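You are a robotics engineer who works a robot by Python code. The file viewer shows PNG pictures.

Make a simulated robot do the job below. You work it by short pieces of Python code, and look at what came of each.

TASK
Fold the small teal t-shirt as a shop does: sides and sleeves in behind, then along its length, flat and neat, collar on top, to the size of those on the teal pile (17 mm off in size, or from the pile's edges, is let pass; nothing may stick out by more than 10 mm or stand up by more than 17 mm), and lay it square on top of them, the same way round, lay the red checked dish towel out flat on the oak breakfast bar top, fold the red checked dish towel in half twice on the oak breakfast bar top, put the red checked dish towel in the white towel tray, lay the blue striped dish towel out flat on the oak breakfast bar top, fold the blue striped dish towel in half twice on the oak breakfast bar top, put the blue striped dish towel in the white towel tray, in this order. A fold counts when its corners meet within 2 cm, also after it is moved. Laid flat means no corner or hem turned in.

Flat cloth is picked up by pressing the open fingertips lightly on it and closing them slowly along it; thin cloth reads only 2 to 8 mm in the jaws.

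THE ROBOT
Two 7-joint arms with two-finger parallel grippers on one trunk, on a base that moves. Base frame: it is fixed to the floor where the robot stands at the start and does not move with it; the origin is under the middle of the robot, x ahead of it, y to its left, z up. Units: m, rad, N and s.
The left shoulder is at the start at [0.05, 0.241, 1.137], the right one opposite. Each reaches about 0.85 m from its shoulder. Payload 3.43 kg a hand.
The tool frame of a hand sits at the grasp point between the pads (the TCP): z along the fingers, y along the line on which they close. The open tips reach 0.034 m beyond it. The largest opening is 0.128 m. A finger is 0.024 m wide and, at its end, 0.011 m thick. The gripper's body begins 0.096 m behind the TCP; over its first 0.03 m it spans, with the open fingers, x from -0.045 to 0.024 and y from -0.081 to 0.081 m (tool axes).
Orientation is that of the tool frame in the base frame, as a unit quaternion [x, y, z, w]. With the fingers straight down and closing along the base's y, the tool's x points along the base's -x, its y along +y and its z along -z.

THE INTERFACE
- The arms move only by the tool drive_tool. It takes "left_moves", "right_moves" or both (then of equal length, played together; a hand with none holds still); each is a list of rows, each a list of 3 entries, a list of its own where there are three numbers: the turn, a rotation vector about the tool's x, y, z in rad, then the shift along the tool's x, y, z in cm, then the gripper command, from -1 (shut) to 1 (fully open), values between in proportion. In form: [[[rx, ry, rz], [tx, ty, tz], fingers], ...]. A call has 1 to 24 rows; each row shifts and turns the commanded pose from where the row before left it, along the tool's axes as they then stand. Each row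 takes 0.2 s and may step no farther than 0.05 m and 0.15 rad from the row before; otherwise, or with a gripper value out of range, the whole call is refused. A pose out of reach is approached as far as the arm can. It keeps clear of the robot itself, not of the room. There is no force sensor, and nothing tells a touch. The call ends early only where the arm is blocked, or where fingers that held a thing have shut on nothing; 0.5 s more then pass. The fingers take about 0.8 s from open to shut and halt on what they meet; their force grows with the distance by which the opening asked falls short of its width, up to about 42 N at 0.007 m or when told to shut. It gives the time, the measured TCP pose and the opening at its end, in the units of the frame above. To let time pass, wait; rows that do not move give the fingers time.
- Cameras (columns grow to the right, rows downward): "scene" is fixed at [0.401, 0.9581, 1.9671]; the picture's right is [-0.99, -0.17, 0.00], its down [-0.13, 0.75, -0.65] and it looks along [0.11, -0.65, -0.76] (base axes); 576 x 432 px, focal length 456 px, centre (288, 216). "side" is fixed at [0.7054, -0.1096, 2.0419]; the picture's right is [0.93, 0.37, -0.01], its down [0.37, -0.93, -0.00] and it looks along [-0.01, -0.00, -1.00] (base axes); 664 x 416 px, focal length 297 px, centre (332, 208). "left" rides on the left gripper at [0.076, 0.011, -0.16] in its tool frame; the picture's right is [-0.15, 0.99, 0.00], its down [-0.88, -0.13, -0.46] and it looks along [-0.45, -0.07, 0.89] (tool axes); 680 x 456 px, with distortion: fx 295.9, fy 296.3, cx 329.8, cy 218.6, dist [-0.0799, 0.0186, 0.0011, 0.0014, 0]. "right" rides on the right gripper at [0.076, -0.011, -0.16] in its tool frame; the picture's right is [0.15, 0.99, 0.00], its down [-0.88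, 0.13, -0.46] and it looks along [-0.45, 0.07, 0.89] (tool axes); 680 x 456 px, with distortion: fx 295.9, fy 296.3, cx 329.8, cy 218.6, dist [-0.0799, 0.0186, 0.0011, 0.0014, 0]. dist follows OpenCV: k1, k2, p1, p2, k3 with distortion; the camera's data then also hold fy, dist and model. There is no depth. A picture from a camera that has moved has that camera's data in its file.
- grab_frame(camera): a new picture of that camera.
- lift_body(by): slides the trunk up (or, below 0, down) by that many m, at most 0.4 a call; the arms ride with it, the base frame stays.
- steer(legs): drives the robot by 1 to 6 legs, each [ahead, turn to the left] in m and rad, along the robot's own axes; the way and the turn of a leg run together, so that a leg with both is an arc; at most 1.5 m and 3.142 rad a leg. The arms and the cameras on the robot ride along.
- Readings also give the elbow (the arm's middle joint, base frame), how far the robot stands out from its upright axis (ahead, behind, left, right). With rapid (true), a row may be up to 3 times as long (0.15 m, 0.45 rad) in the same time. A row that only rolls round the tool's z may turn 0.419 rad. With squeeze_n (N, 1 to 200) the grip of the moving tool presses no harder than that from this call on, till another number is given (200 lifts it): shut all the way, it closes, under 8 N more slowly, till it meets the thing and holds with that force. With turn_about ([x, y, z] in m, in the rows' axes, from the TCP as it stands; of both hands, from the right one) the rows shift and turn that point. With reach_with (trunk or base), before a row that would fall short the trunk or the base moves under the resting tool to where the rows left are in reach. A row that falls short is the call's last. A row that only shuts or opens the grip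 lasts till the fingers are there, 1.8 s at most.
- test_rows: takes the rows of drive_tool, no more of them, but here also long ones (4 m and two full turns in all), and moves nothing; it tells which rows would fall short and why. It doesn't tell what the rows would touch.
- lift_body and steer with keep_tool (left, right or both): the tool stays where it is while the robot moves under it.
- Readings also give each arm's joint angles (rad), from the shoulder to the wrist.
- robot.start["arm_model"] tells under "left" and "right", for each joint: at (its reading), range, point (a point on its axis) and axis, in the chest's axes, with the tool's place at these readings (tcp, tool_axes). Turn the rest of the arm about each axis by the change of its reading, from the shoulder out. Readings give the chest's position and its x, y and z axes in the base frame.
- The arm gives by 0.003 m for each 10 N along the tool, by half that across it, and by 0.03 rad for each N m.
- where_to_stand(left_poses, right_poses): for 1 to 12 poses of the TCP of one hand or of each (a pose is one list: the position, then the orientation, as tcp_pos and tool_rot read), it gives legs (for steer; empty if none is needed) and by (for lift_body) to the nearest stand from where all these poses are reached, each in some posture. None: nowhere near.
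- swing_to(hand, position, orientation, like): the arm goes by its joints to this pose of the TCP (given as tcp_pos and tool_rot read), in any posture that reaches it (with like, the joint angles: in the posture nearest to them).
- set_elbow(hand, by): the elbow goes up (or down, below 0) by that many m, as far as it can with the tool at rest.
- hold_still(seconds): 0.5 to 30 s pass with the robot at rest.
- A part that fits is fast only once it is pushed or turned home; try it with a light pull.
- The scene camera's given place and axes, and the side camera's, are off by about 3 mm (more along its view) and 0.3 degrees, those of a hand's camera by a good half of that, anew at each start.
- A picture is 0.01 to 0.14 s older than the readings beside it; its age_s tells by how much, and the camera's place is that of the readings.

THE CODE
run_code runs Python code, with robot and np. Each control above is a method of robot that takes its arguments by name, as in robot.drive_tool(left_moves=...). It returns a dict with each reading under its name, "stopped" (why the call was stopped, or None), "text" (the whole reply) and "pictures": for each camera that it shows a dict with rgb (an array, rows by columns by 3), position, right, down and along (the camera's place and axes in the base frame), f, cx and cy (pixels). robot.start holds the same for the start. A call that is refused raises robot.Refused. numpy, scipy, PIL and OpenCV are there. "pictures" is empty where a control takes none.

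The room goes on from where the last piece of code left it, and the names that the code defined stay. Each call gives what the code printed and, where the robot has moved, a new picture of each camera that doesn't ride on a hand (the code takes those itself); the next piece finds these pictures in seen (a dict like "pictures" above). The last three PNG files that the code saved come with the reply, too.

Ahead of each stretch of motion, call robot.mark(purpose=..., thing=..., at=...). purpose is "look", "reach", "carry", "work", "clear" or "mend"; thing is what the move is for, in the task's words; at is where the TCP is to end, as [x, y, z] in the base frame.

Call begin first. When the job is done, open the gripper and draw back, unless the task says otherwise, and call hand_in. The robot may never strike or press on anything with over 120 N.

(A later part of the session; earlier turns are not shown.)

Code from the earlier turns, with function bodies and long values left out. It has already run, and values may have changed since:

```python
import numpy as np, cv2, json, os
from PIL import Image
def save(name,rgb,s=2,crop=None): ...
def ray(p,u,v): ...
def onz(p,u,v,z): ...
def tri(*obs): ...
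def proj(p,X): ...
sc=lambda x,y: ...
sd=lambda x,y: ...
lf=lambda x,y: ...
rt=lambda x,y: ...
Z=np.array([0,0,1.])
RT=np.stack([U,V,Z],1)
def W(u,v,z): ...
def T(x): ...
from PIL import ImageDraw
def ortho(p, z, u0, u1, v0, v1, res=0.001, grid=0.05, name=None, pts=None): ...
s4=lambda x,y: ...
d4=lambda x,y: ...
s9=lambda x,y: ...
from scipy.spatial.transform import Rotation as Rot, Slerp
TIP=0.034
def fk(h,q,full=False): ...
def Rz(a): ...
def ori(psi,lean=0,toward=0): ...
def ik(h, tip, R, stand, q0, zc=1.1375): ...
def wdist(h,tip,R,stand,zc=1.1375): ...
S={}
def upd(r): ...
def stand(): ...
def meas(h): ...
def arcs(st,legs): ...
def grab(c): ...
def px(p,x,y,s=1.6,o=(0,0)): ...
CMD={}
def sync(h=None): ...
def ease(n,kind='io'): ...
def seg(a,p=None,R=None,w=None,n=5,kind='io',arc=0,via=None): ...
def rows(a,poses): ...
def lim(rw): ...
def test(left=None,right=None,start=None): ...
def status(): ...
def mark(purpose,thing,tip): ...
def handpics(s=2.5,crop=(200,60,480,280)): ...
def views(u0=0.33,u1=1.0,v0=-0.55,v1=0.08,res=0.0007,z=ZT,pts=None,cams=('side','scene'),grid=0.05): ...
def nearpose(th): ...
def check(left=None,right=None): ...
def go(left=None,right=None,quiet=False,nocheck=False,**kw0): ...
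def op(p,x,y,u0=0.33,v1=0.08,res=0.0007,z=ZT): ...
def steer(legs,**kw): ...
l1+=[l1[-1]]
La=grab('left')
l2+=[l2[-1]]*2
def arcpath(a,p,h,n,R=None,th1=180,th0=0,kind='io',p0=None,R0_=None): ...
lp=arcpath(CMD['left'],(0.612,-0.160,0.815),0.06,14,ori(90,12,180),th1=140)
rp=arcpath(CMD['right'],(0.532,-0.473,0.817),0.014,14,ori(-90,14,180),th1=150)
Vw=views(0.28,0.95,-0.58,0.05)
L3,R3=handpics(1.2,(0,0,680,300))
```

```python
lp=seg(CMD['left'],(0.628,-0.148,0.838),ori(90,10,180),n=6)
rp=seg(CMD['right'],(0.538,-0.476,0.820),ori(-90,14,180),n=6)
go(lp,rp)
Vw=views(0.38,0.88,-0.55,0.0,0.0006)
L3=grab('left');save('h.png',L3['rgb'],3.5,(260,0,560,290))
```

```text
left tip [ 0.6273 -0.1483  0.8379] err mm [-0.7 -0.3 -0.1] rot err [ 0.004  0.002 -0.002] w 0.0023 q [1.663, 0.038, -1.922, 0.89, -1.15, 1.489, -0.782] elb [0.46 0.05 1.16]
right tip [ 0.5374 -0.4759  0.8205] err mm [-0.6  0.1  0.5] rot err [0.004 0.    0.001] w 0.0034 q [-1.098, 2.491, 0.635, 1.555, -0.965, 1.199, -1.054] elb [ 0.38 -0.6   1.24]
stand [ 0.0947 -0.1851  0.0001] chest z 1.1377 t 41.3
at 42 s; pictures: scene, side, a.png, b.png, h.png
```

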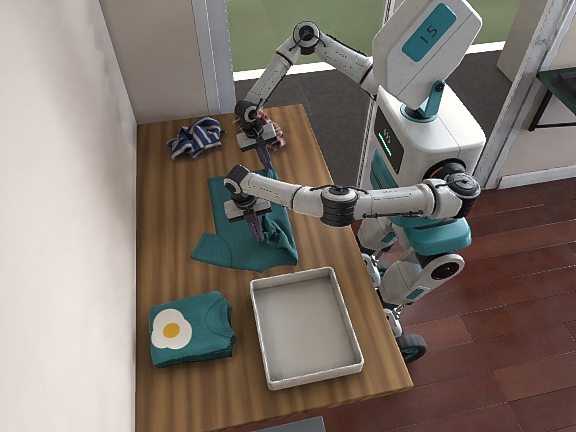

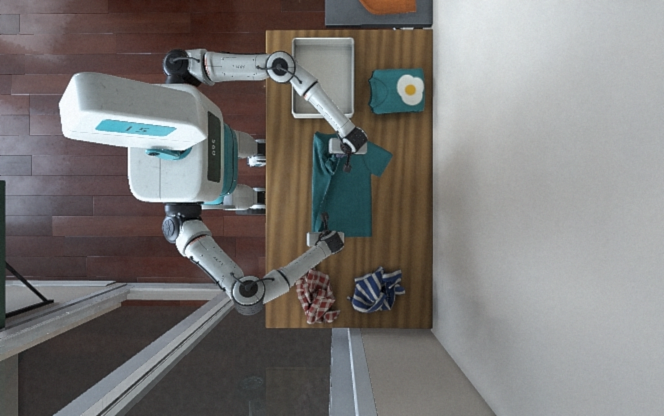

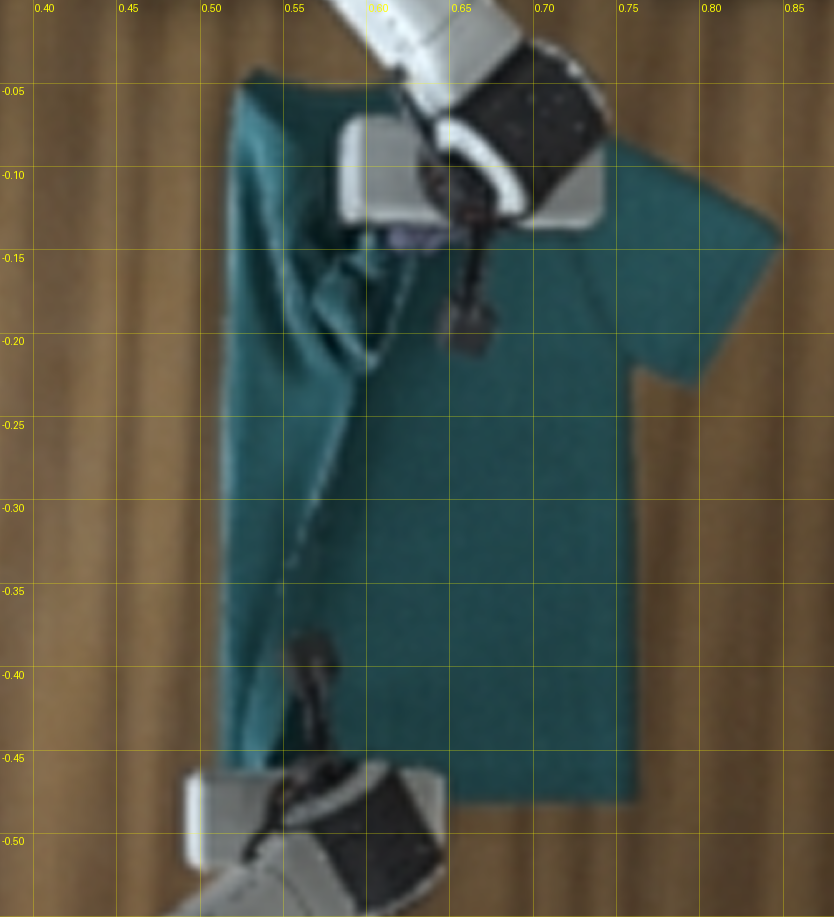

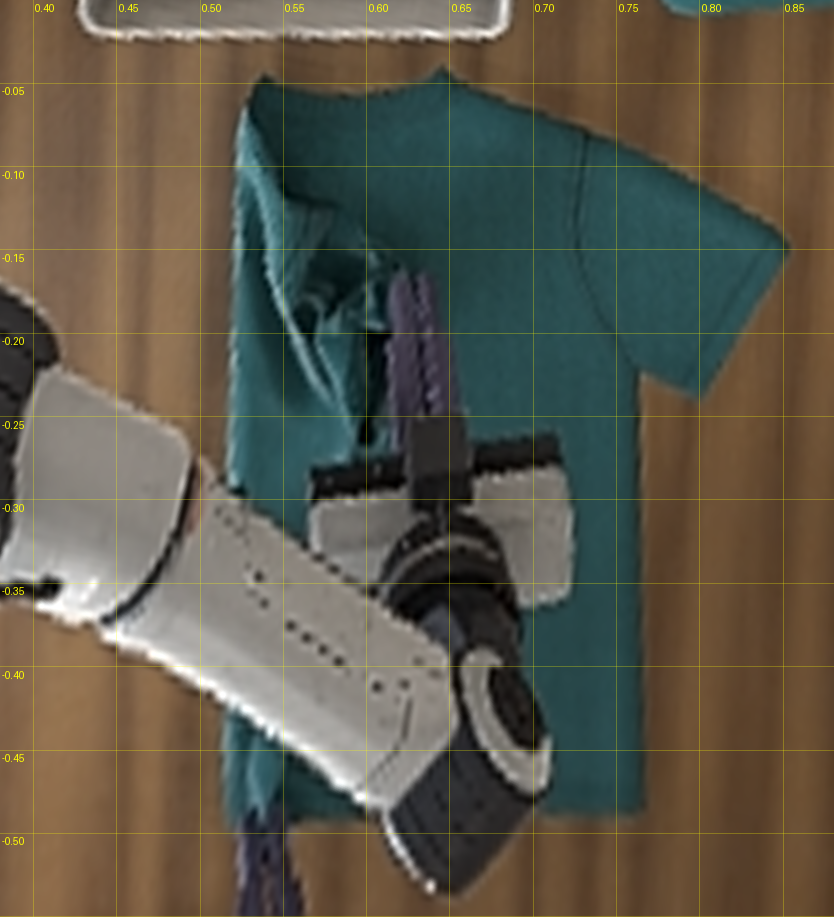

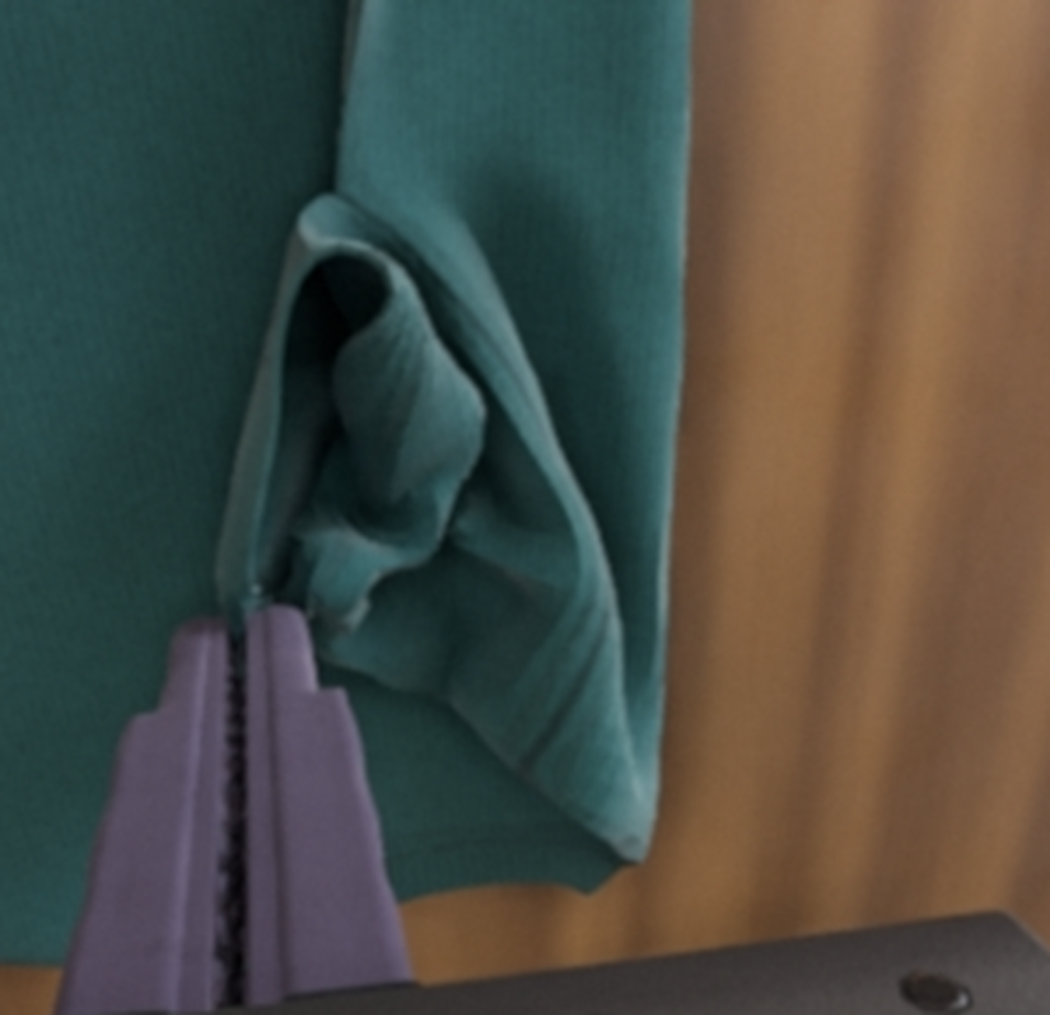

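```python
l1=seg(CMD['left'],(0.612,-0.148,0.817),ori(90,10,180),n=4)
r1=seg(CMD['right'],(0.535,-0.476,0.819),ori(-90,14,180),n=4)
l2=seg(l1[-1],(0.624,-0.148,0.818),w=0.03,n=4,kind='l')
r2=seg(r1[-1],(0.541,-0.476,0.819),w=0.05,n=4,kind='l')
go(l1+l2+[l2[-1]],r1+r2+[r2[-1]])
Vw=views(0.38,0.88,-0.55,0.0,0.0006)
L3,R3=handpics(2.4,(220,0,520,290))
```

```text
left tip [ 0.6235 -0.1484  0.8172] err mm [-0.5 -0.4 -0.8] rot err [ 0.004 -0.001  0.001] w 0.0304 q [1.632, 0.044, -1.932, 0.911, -1.169, 1.452, -0.768] elb [0.46 0.05 1.15]
right tip [ 0.541  -0.4761  0.8192] err mm [ 0.  -0.1  0.2] rot err [-0.002 -0.001 -0.001] w 0.05 q [-1.105, 2.501, 0.637, 1.539, -0.963, 1.199, -1.058] elb [ 0.38 -0.6   1.24]
stand [ 0.0947 -0.1851  0.0001] chest z 1.1377 t 43.5
at 44 s; pictures: scene, side, a.png, b.png, h.png
```

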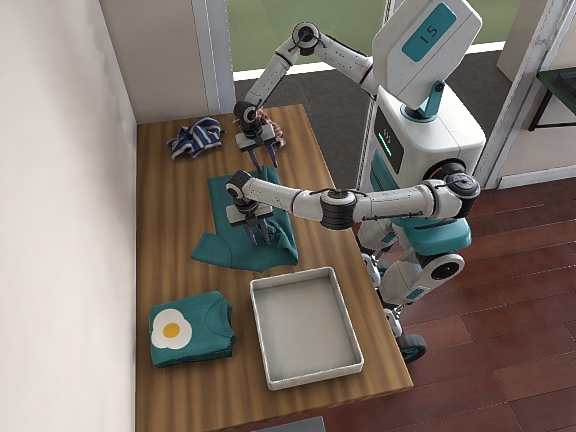

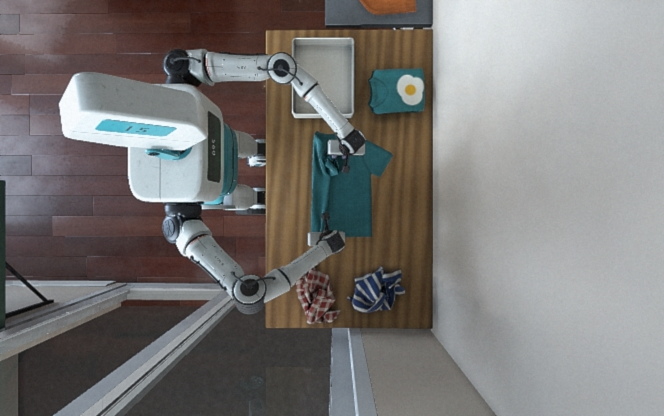

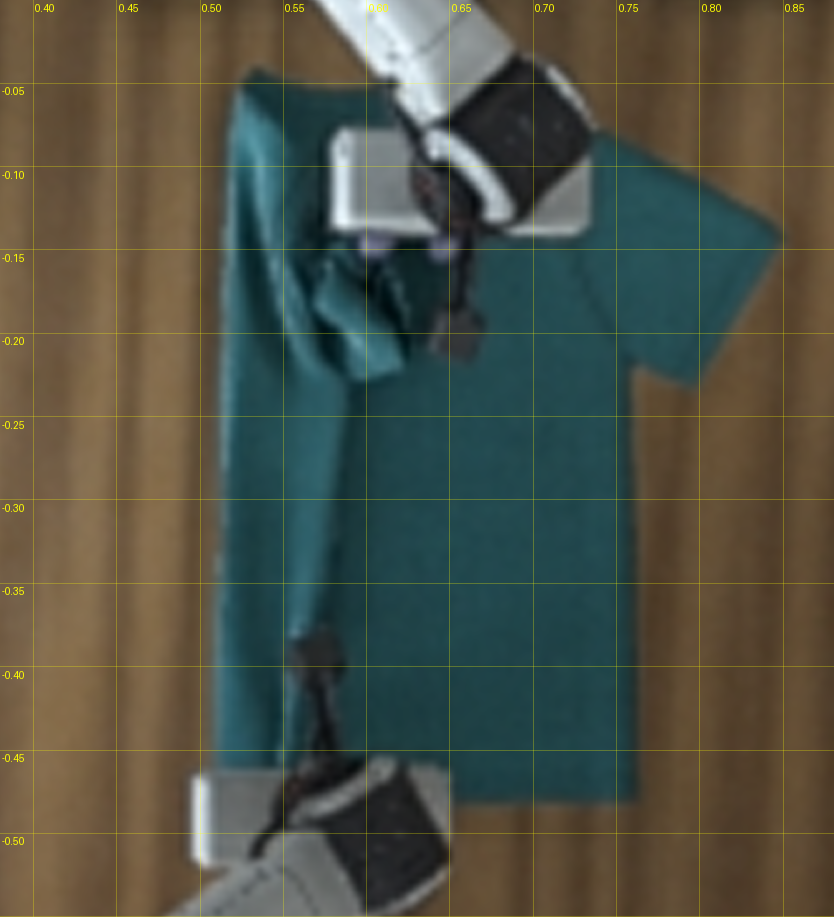

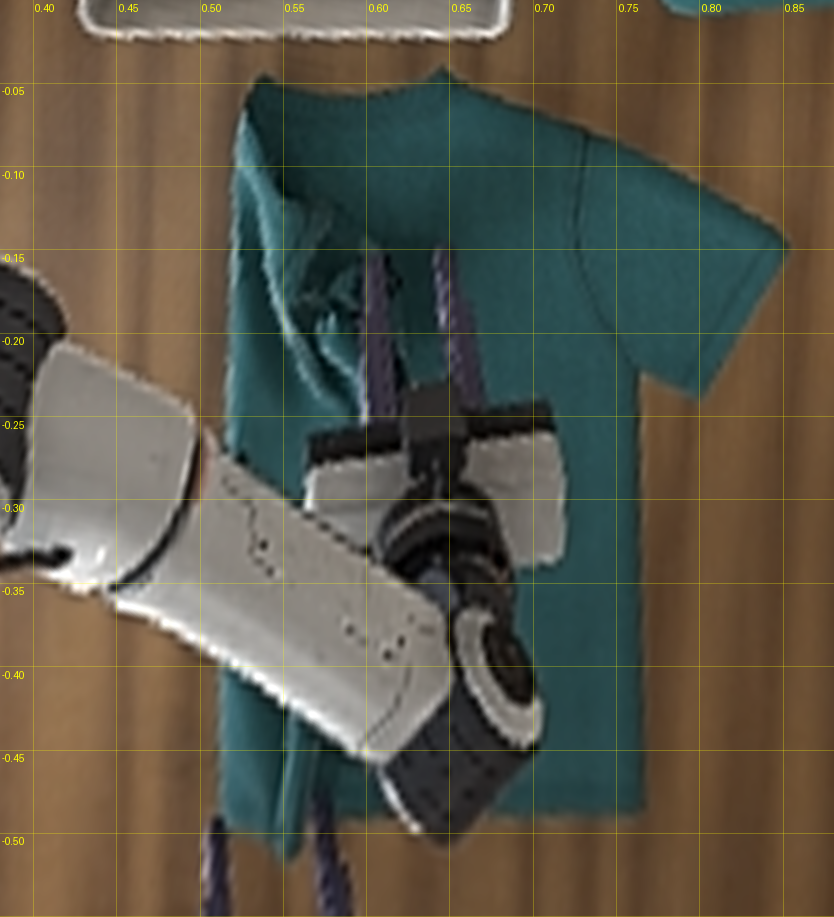

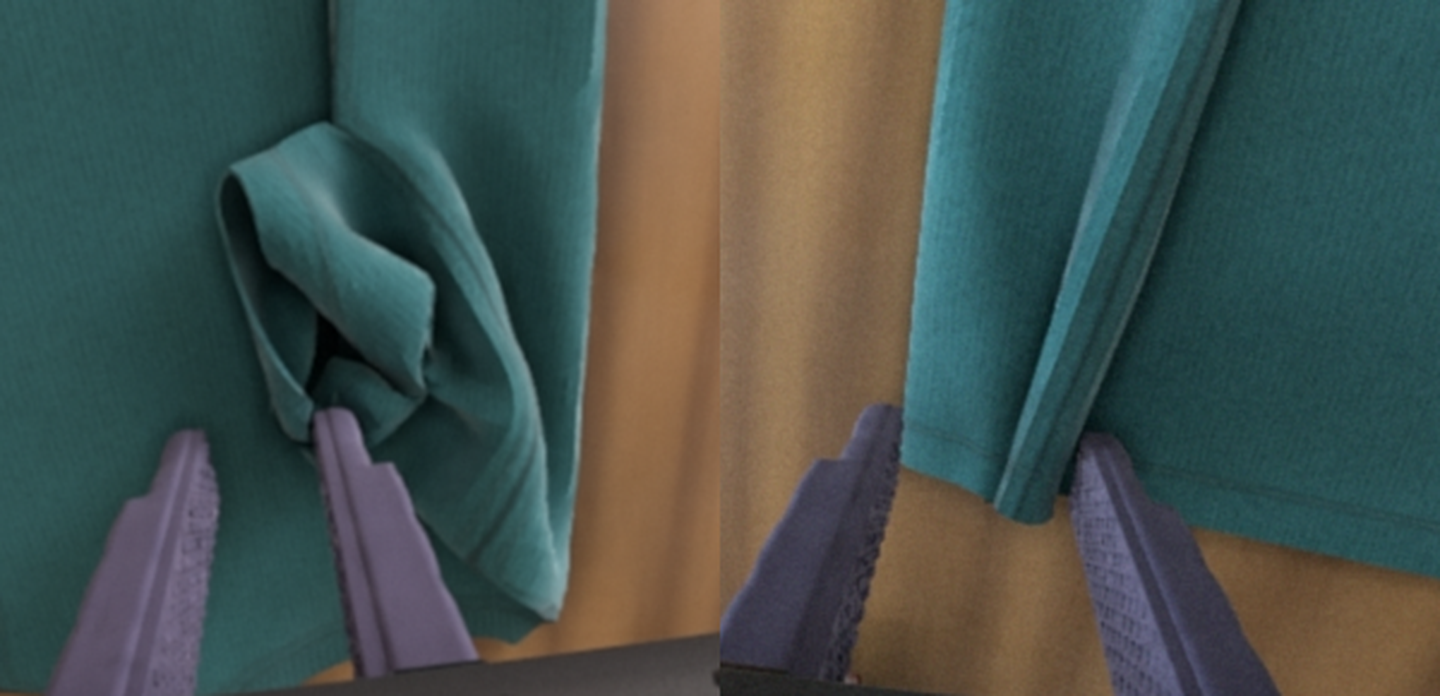

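```python
mark('work','small teal t-shirt',(0.63,-0.474,0.812))
l1=seg(CMD['left'],(0.675,-0.146,0.813),ori(90),n=8)
r0=seg(CMD['right'],(0.560,-0.474,0.817),ori(-90,0,180),n=3,kind='i')
r1=r0+seg(r0[-1],(0.625,-0.474,0.811),n=5,kind='o')
l2=seg(l1[-1],(0.65,-0.13,0.89),n=5)
r2=seg(r1[-1],(0.62,-0.48,0.87),n=5)
go(l1+l2,r1+r2)
Vw=views(0.38,0.88,-0.55,0.0,0.0006)
L3,R3=handpics(2.2,(220,0,580,320))
```

```text
left tip [ 0.6498 -0.1297  0.8897] err mm [-0.2  0.3 -0.3] rot err [ 0.001 -0.002  0.004] w 0.0304 q [1.817, 0.164, -1.939, 1.133, -1.208, 1.386, -0.675] elb [0.45 0.09 1.21]
right tip [ 0.6204 -0.48    0.8704] err mm [ 0.4 -0.   0.4] rot err [-0.002 -0.001  0.001] w 0.05 q [-1.023, 2.498, 0.682, 1.482, -1.045, 1.131, -1.054] elb [ 0.37 -0.6   1.26]
stand [ 0.0948 -0.1851  0.0001] chest z 1.1393 t 47.1
at 47 s; pictures: scene, side, a.png, b.png, h.png
```

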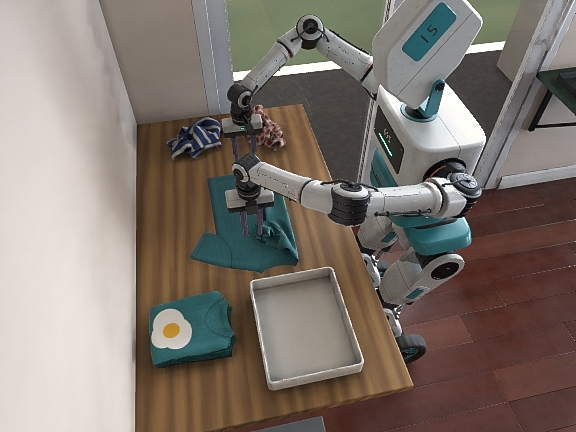

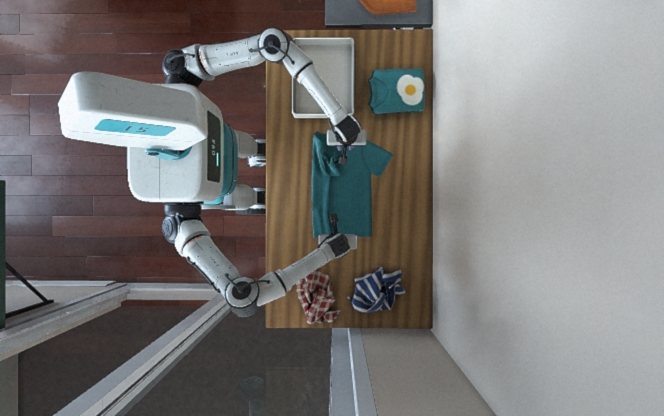

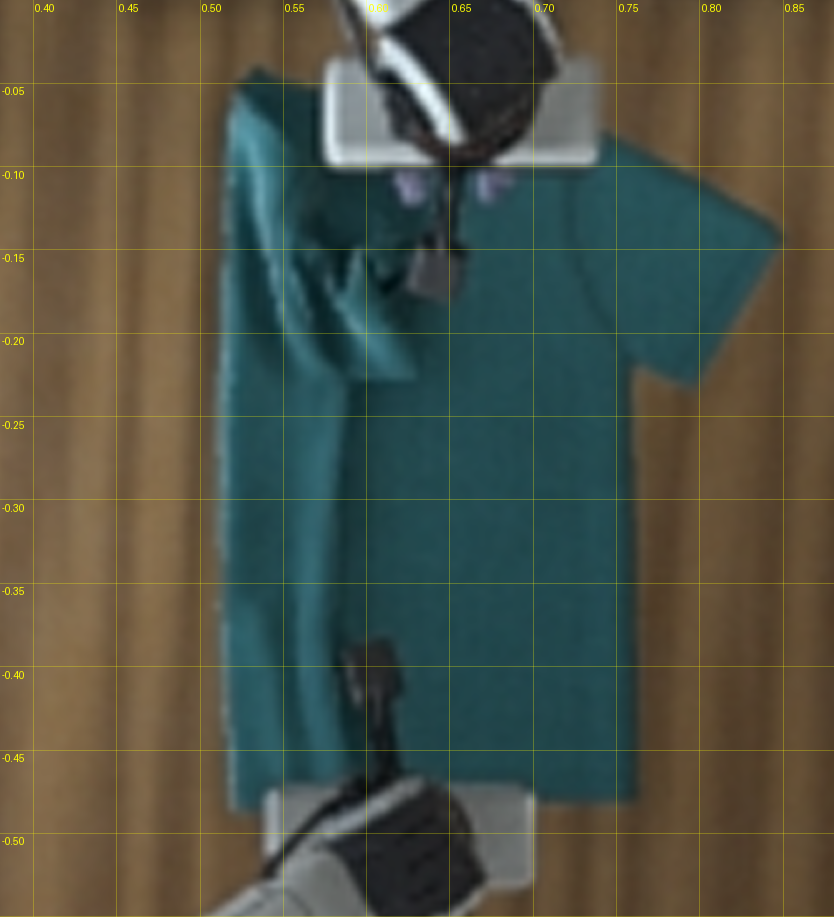

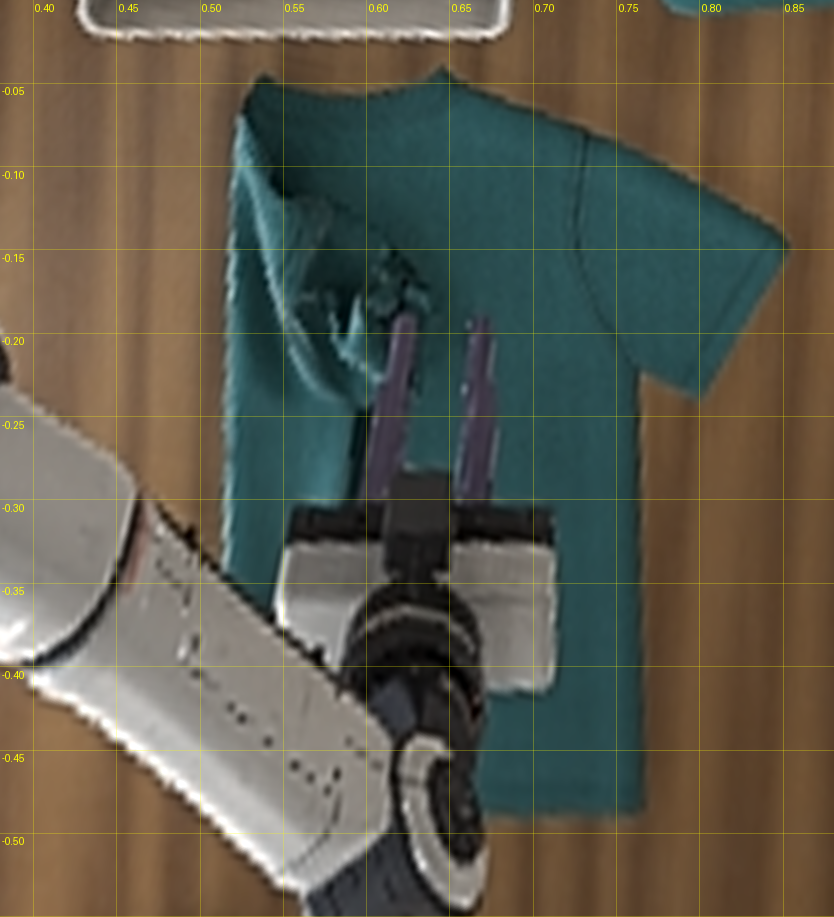

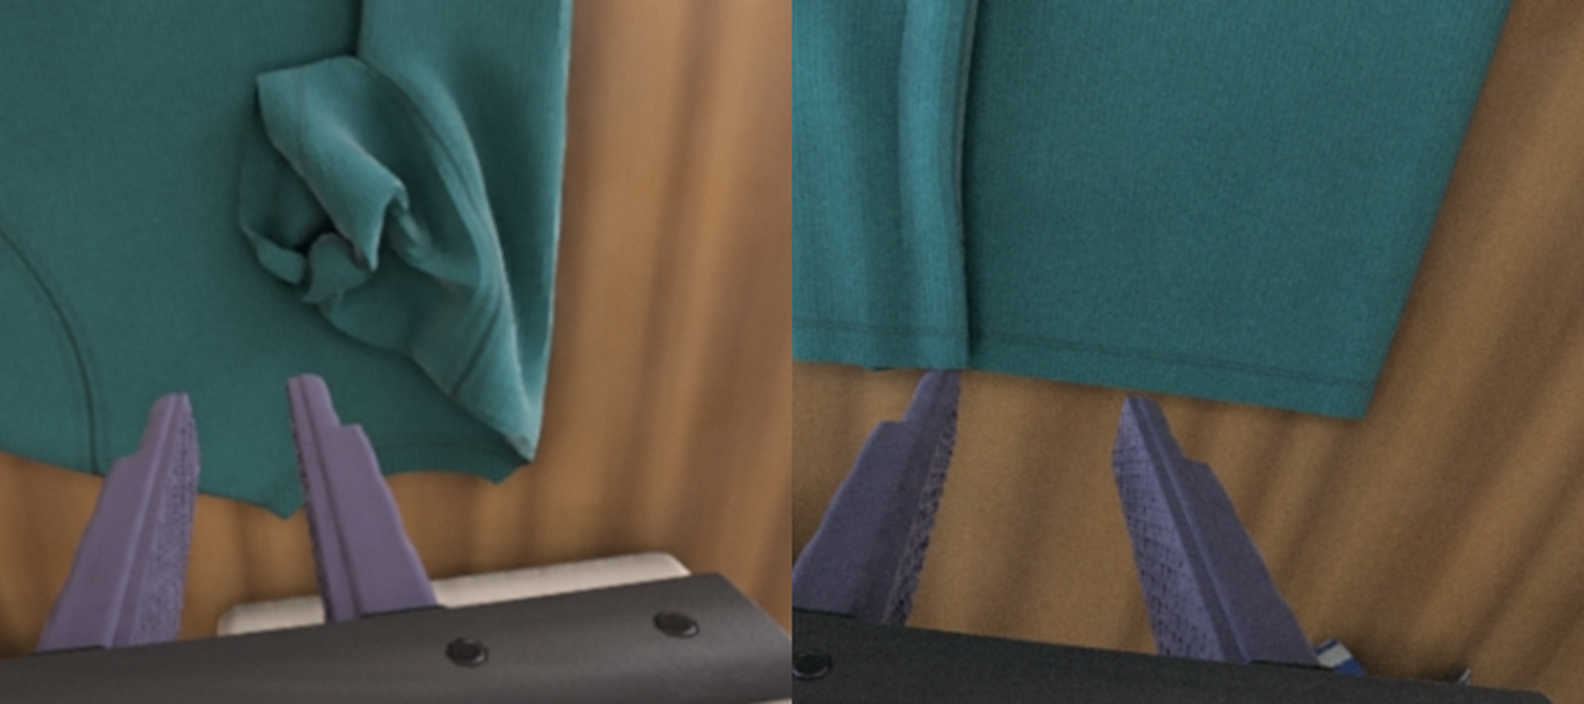

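```python
p=Vw['scene'];I=Image.fromarray(p['rgb'][100:330,330:500]).resize((170*5,230*5),Image.LANCZOS);d=ImageDraw.Draw(I)
st=stand()
for x in (0.05,0.10,0.15,0.2):
    for z in (0.75,0.8,0.85,0.9,0.95,1.0):
        uv=proj(p,W(st[0]+x,st[1]+0.04,z));a=((uv[0]+.5-330)*5,(uv[1]+.5-100)*5)
        d.ellipse([a[0]-2,a[1]-2,a[0]+2,a[1]+2],fill=(255,0,0))
        if x==0.2:d.text((a[0]-28,a[1]-4),'%.2f'%z,fill=(255,255,0))
I.save('a.png')
ortho(L3,0.812,0.49,0.72,-0.27,-0.03,0.00025,0.02,name='b.png');
ortho(R3,0.812,0.49,0.72,-0.5,-0.26,0.0004,0.02,name='c.png');
```

```text
at 47 s; pictures: a.png, b.png, c.png
```

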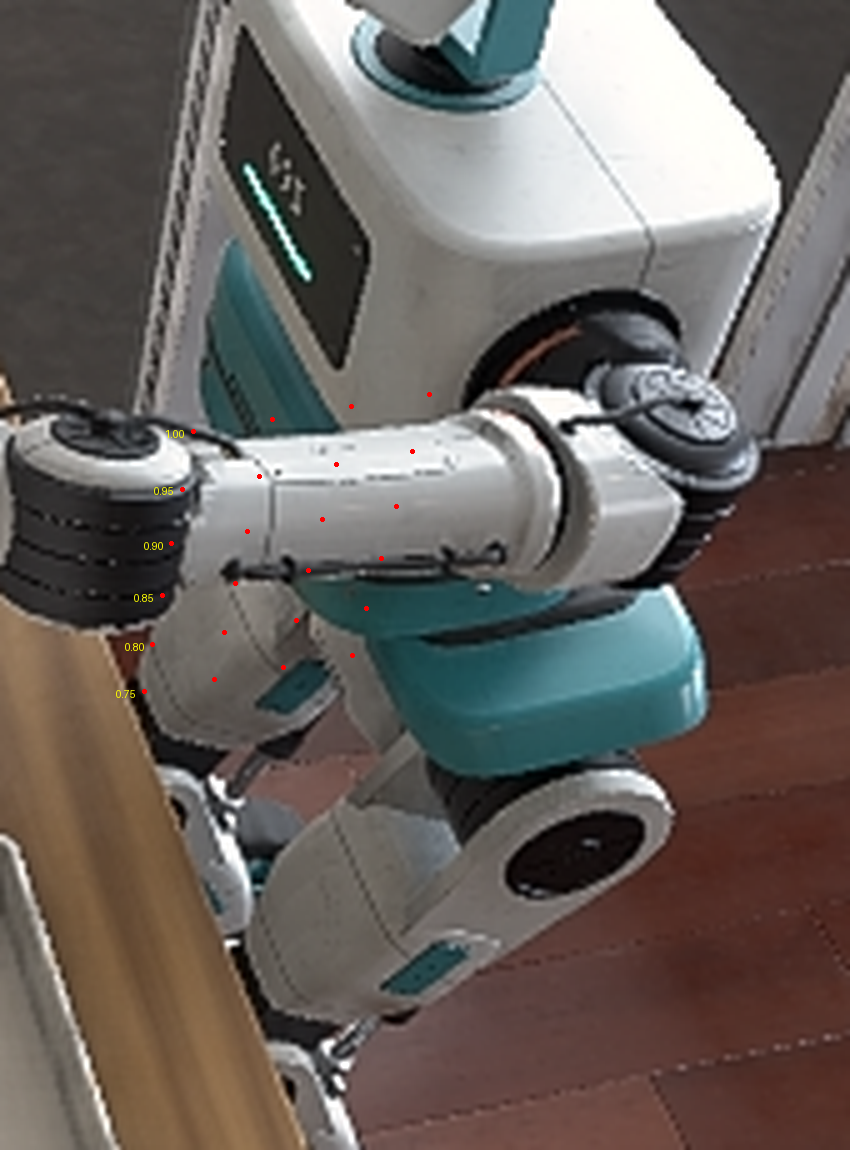

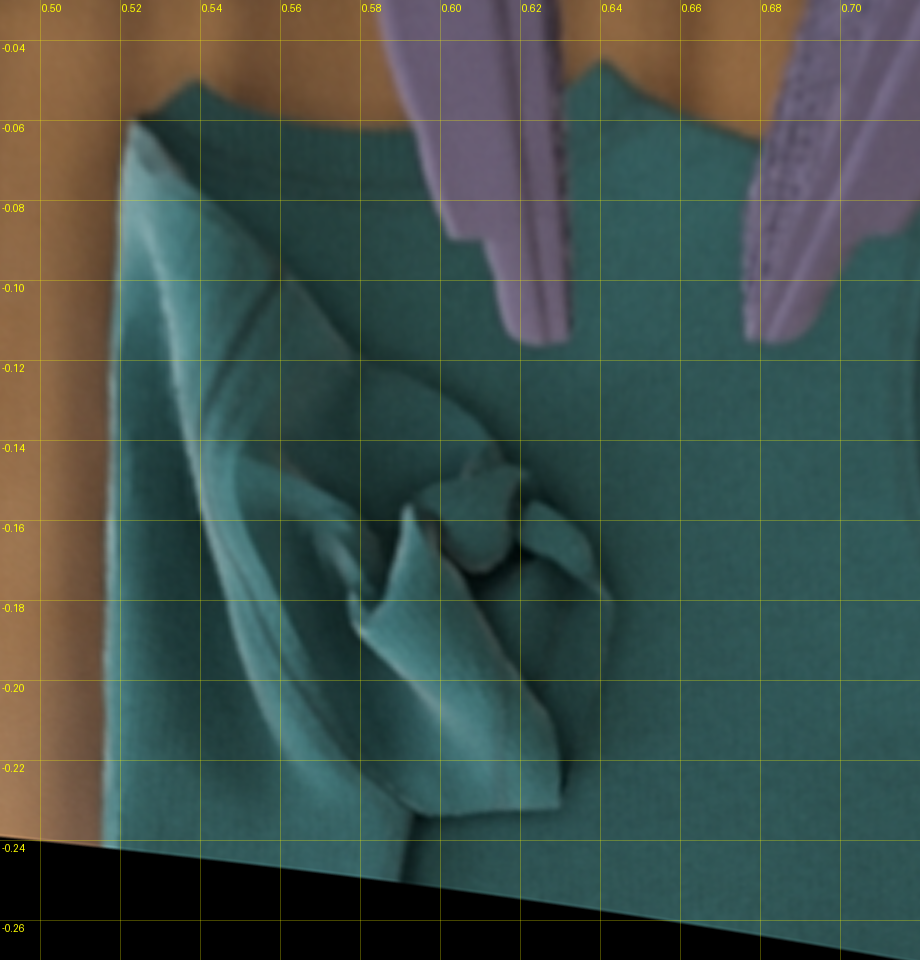

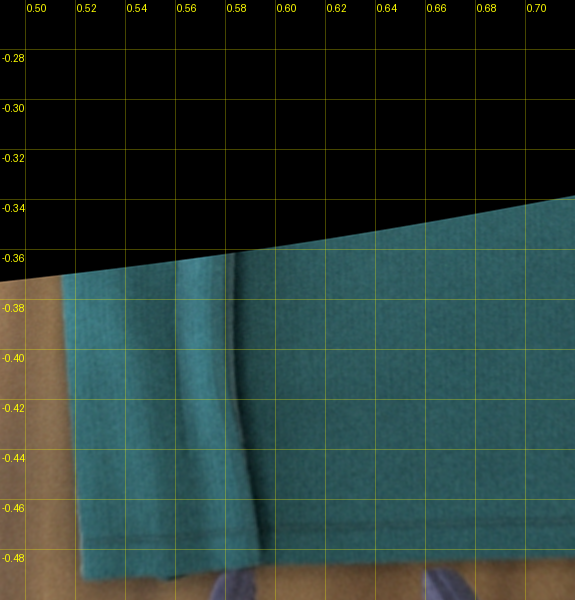

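```python
def pose_base(tip,R):
    Rb=RT@R;return (W(*tip)-TIP*Rb[:,2]).tolist(),Rot.from_matrix(Rb).as_quat().tolist()
tipR=(0.50,-0.30,0.90);RR=ori(180,25,0)
for seed in ([2.0,0.3,-2.0,2.0,-1.2,1.0,0.6],[2.0,0.3,2.0,2.0,1.2,1.0,0.6],[2.0,0.3,-2.0,2.0,1.2,-1.0,0.6]):
    q,e,el=ik('right',tipR,RR,stand(),np.array(seed));print(q,e,el)
    for tip,R,st in [((0.532,-0.13,0.81),ori(180,35,0),stand()),((0.74,-0.47,0.8),ori(-90),(0.175,-0.185,-0.2)),((0.74,-0.47,0.8),ori(90),(0.175,-0.185,-0.2))]:
        print('    ',*ik('right',tip,R,st,q))
print(S['right_joint angles'])
```

```text
[ 2.1008  0.5544 -2.0567  2.3498 -1.8297  1.2071  1.8234] 7.163021676635422e-06 [ 0.3849 -0.5745  1.2673]
     [ 1.7756 -0.1084 -2.0779  1.8836 -2.1156  1.2994  2.1734] 4.00744013468884e-06 [ 0.4466 -0.3754  1.1902]
     [ 1.5481  0.2901 -1.8027  0.8781 -1.4337  1.3738 -1.1939] 2.9779889098720876e-05 [ 0.4585 -0.56    1.126 ]
     [ 1.5796  0.2809 -1.8801  0.8767 -1.3643  1.342   1.9412] 1.5271377754663098e-05 [ 0.4597 -0.5579  1.134 ]
[ 2.4276 -0.3814  2.5456  2.4462  1.7961  1.2413 -1.9389] 0.09947593193059845 [ 0.3484 -0.3214  1.3472]
     [ 1.7583 -0.3814  2.5456  1.6496  1.9535  1.4777 -1.6839] 0.18364157810425305 [ 0.4346 -0.3214  1.1756]
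     [ 1.7984 -0.3814  2.5456  0.8546  0.7562  1.1277 -1.9376] 0.0012530912488814953 [ 0.4792 -0.3857  1.1872]
     [ 1.7983 -0.3814  2.5456  0.8542  0.7561  1.1276  1.2042] 0.0012219115989210098 [ 0.4793 -0.3857  1.1872]
[ 2.3122  0.43   -2.2601  2.3501  1.3721 -0.983  -1.2592] 1.028314566722495e-05 [ 0.366  -0.5415  1.3227]
     [ 1.9485 -0.2178 -2.2043  1.8838  1.1344 -1.1151 -0.8631] 4.0256948007606975e-06 [ 0.4272 -0.3436  1.2368]
     [ 1.9666  0.3095 -2.5456  1.718   1.1152 -0.6007 -2.982 ] 0.043213554589220014 [ 0.4357 -0.5694  1.2373]
     [ 1.6499  0.2528 -2.0584  0.8773  1.9417 -1.2694 -1.2224] 1.6501772970558207e-05 [ 0.4623 -0.551   1.1522]
[-1.023, 2.498, 0.682, 1.482, -1.045, 1.131, -1.054]
at 47 s; pictures: none, as the robot has not moved
```

```python
def swing(h,tip,R,seed):
    q,e,el=ik(h,tip,R,stand(),np.array(seed,float),S['chest position'][2]);assert e<0.003,e
    pos,quat=pose_base(tip,R)
    r=upd(robot.swing_to(hand=h,position=pos,orientation=quat,like=q.tolist()))
    if r['stopped']: print('STOPPED',r['stopped'])
    sync(h);status()
mark('mend','small teal t-shirt',(0.532,-0.13,0.81))
go(right=seg(CMD['right'],(0.56,-0.47,0.96),n=4),quiet=True)
swing('right',(0.52,-0.36,0.96),ori(180,20,0),[2.1,0.55,-2.06,2.35,-1.83,1.2,1.82])
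```

```text
left tip [ 0.6497 -0.13    0.8894] err mm [-0.3 -0.  -0.6] rot err [ 0.001 -0.002  0.004] w 0.0304 q [1.817, 0.161, -1.941, 1.129, -1.206, 1.388, -0.677] elb [0.45 0.09 1.21]
right tip [ 0.5193 -0.36    0.9602] err mm [0. 0. 0.] rot err [0. 0. 0.] w 0.05 q [2.164, 0.841, -1.936, 2.255, -1.555, 1.326, 1.382] elb [ 0.33 -0.64  1.26]
stand [ 0.0948 -0.1851  0.0001] chest z 1.1382 t 54.2
at 54 s; pictures: scene, side
```

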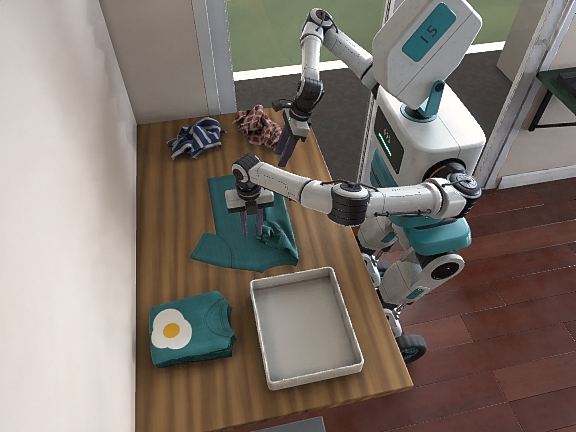

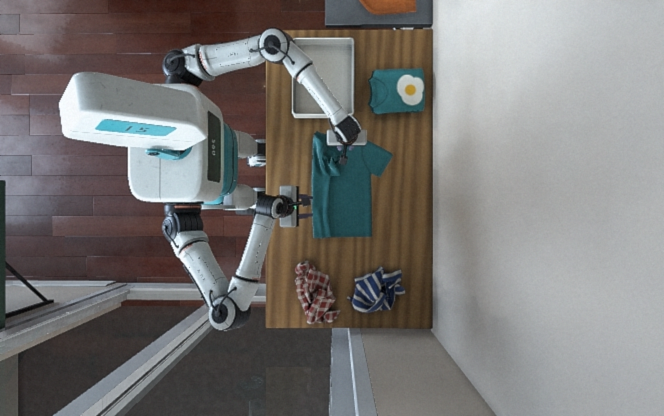

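```python
rp=seg(CMD['right'],(0.515,-0.135,0.85),ori(180,35,0),w=0.05,n=10,arc=0.02)
lp=seg(CMD['left'],(0.625,-0.148,0.865),ori(135),w=0.036,n=10)
go(lp,rp)
L4,R4=handpics(2.2,(160,20,520,320))
```

```text
left tip [ 0.6249 -0.1482  0.8645] err mm [-0.1 -0.2 -0.5] rot err [-0.002  0.001 -0.   ] w 0.0365 q [1.848, 0.134, -2.044, 1.236, -1.148, 1.272, 0.187] elb [0.45 0.08 1.22]
right tip [ 0.5151 -0.1355  0.8489] err mm [ 0.1 -0.5 -1.1] rot err [-0.005 -0.001  0.002] w 0.05 q [1.869, -0.084, -2.009, 1.984, -2.03, 1.347, 2.187] elb [ 0.44 -0.38  1.22]
stand [ 0.0948 -0.1851  0.0001] chest z 1.1388 t 56.8
at 57 s; pictures: scene, side, h.png
```

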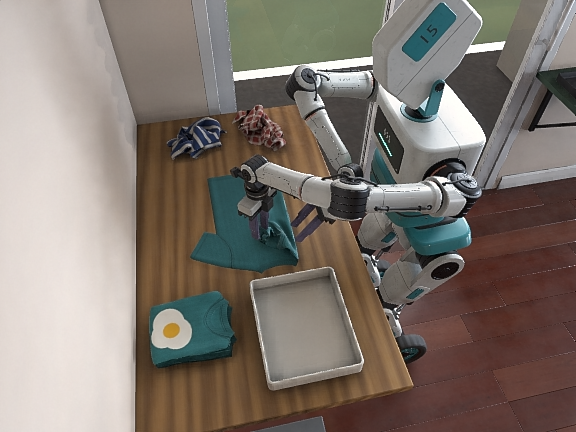

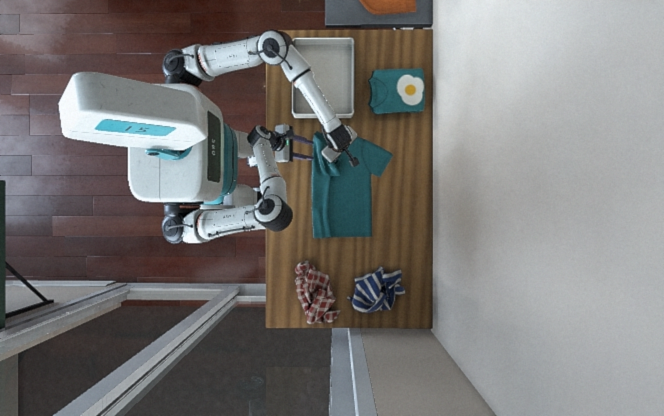

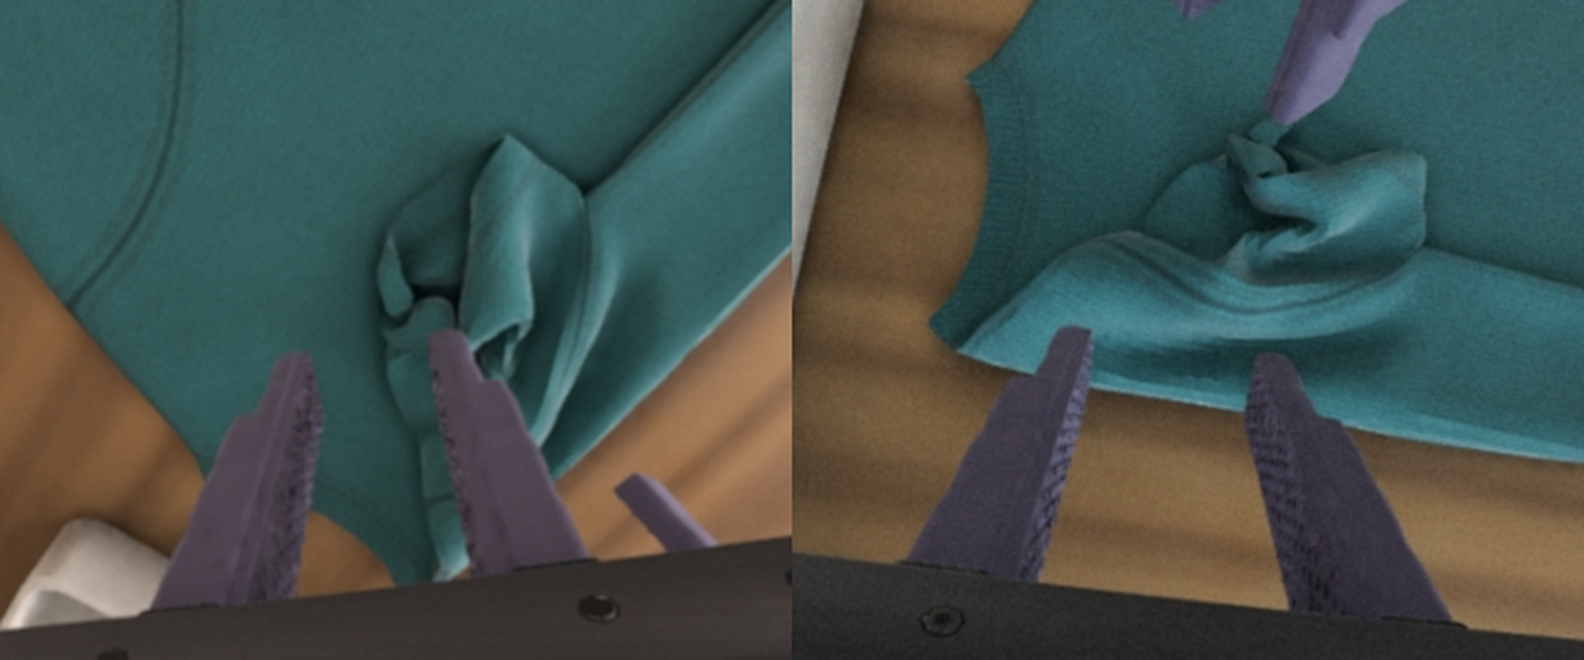

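```python
from scipy.ndimage import gaussian_filter as gf
def sweep(ps,u0,u1,v0,v1,z0=0.80,z1=0.86,dz=0.001,res=0.0007,sig=5,name='a.png',show=2,grid=0.02):
    zs=np.arange(z0,z1,dz);sc_=[];ims=[]
    for z in zs:
        raw=[ortho(p,z,u0,u1,v0,v1,res) for p in ps];ims.append(raw[0])
        g=[np.log(r.astype(np.float32).mean(2)+8) for r in raw]
        g=[gf(a,0.8) for a in g];g=[a-gf(a,sig*1.5) for a in g]
        s=0;k=0
        for i in range(len(g)):
            for j in range(i+1,len(g)):
                s=s+gf(g[i]*g[j],sig)/np.sqrt((gf(g[i]**2,sig)+2e-5)*(gf(g[j]**2,sig)+2e-5));k+=1
        sc_.append(s/k)
    sc_=np.array(sc_);b=sc_.argmax(0);H=zs[b];C=sc_.max(0)
    true=np.take_along_axis(np.array(ims),b[None,...,None],0)[0]
    col=cv2.applyColorMap(((H-z0)/(z1-z0)*255).astype(np.uint8),cv2.COLORMAP_TURBO)[...,::-1].copy();col[C<0.4]=60
    I=Image.fromarray(np.hstack([true,col]));I=I.resize((int(I.size[0]*show),int(I.size[1]*show)),Image.BILINEAR);d=ImageDraw.Draw(I,'RGBA')
    for off in (0,I.size[0]/2):
        for u in np.arange(np.ceil(u0/grid)*grid,u1,grid):
            x=off+(u-u0)/res*show;d.line([(x,0),(x,I.size[1])],fill=(255,255,255,50));d.text((x+2,2),'%.2f'%u,fill=(255,255,0,255))
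    for v in np.arange(np.ceil(v0/grid)*grid,v1,grid):
        y=(v1-v)/res*show;d.line([(0,y),(I.size[0],y)],fill=(255,255,255,50));d.text((2,y+2),'%.2f'%v,fill=(255,255,0,255))
    I.save(name)
    return lambda u,v:(round(float(H[int((v1-v)/res),int((u-u0)/res)]),3),round(float(C[int((v1-v)/res),int((u-u0)/res)]),2))
Hf=sweep([L3,L4,R4],0.49,0.70,-0.26,-0.03,0.798,0.858)
for q in [(0.61,-0.155),(0.62,-0.15),(0.63,-0.165),(0.595,-0.17),(0.6,-0.2),(0.545,-0.15),(0.55,-0.11),(0.52,-0.15),(0.6,-0.135),(0.63,-0.23)]:print(q,Hf(*q))
save('b.png',L4['rgb'],7,(310,70,450,220));save('c.png',R4['rgb'],7,(270,55,460,190))
```

```text
(0.61, -0.155) (0.825, 0.44)
(0.62, -0.15) (0.823, 0.69)
(0.63, -0.165) (0.816, 0.79)
(0.595, -0.17) (0.825, 0.63)
(0.6, -0.2) (0.815, 0.95)
(0.545, -0.15) (0.817, 0.71)
(0.55, -0.11) (0.837, 0.29)
(0.52, -0.15) (0.81, 0.75)
(0.6, -0.135) (0.81, 0.9)
(0.63, -0.23) (0.819, 0.76)
at 57 s; pictures: a.png, b.png, c.png
```

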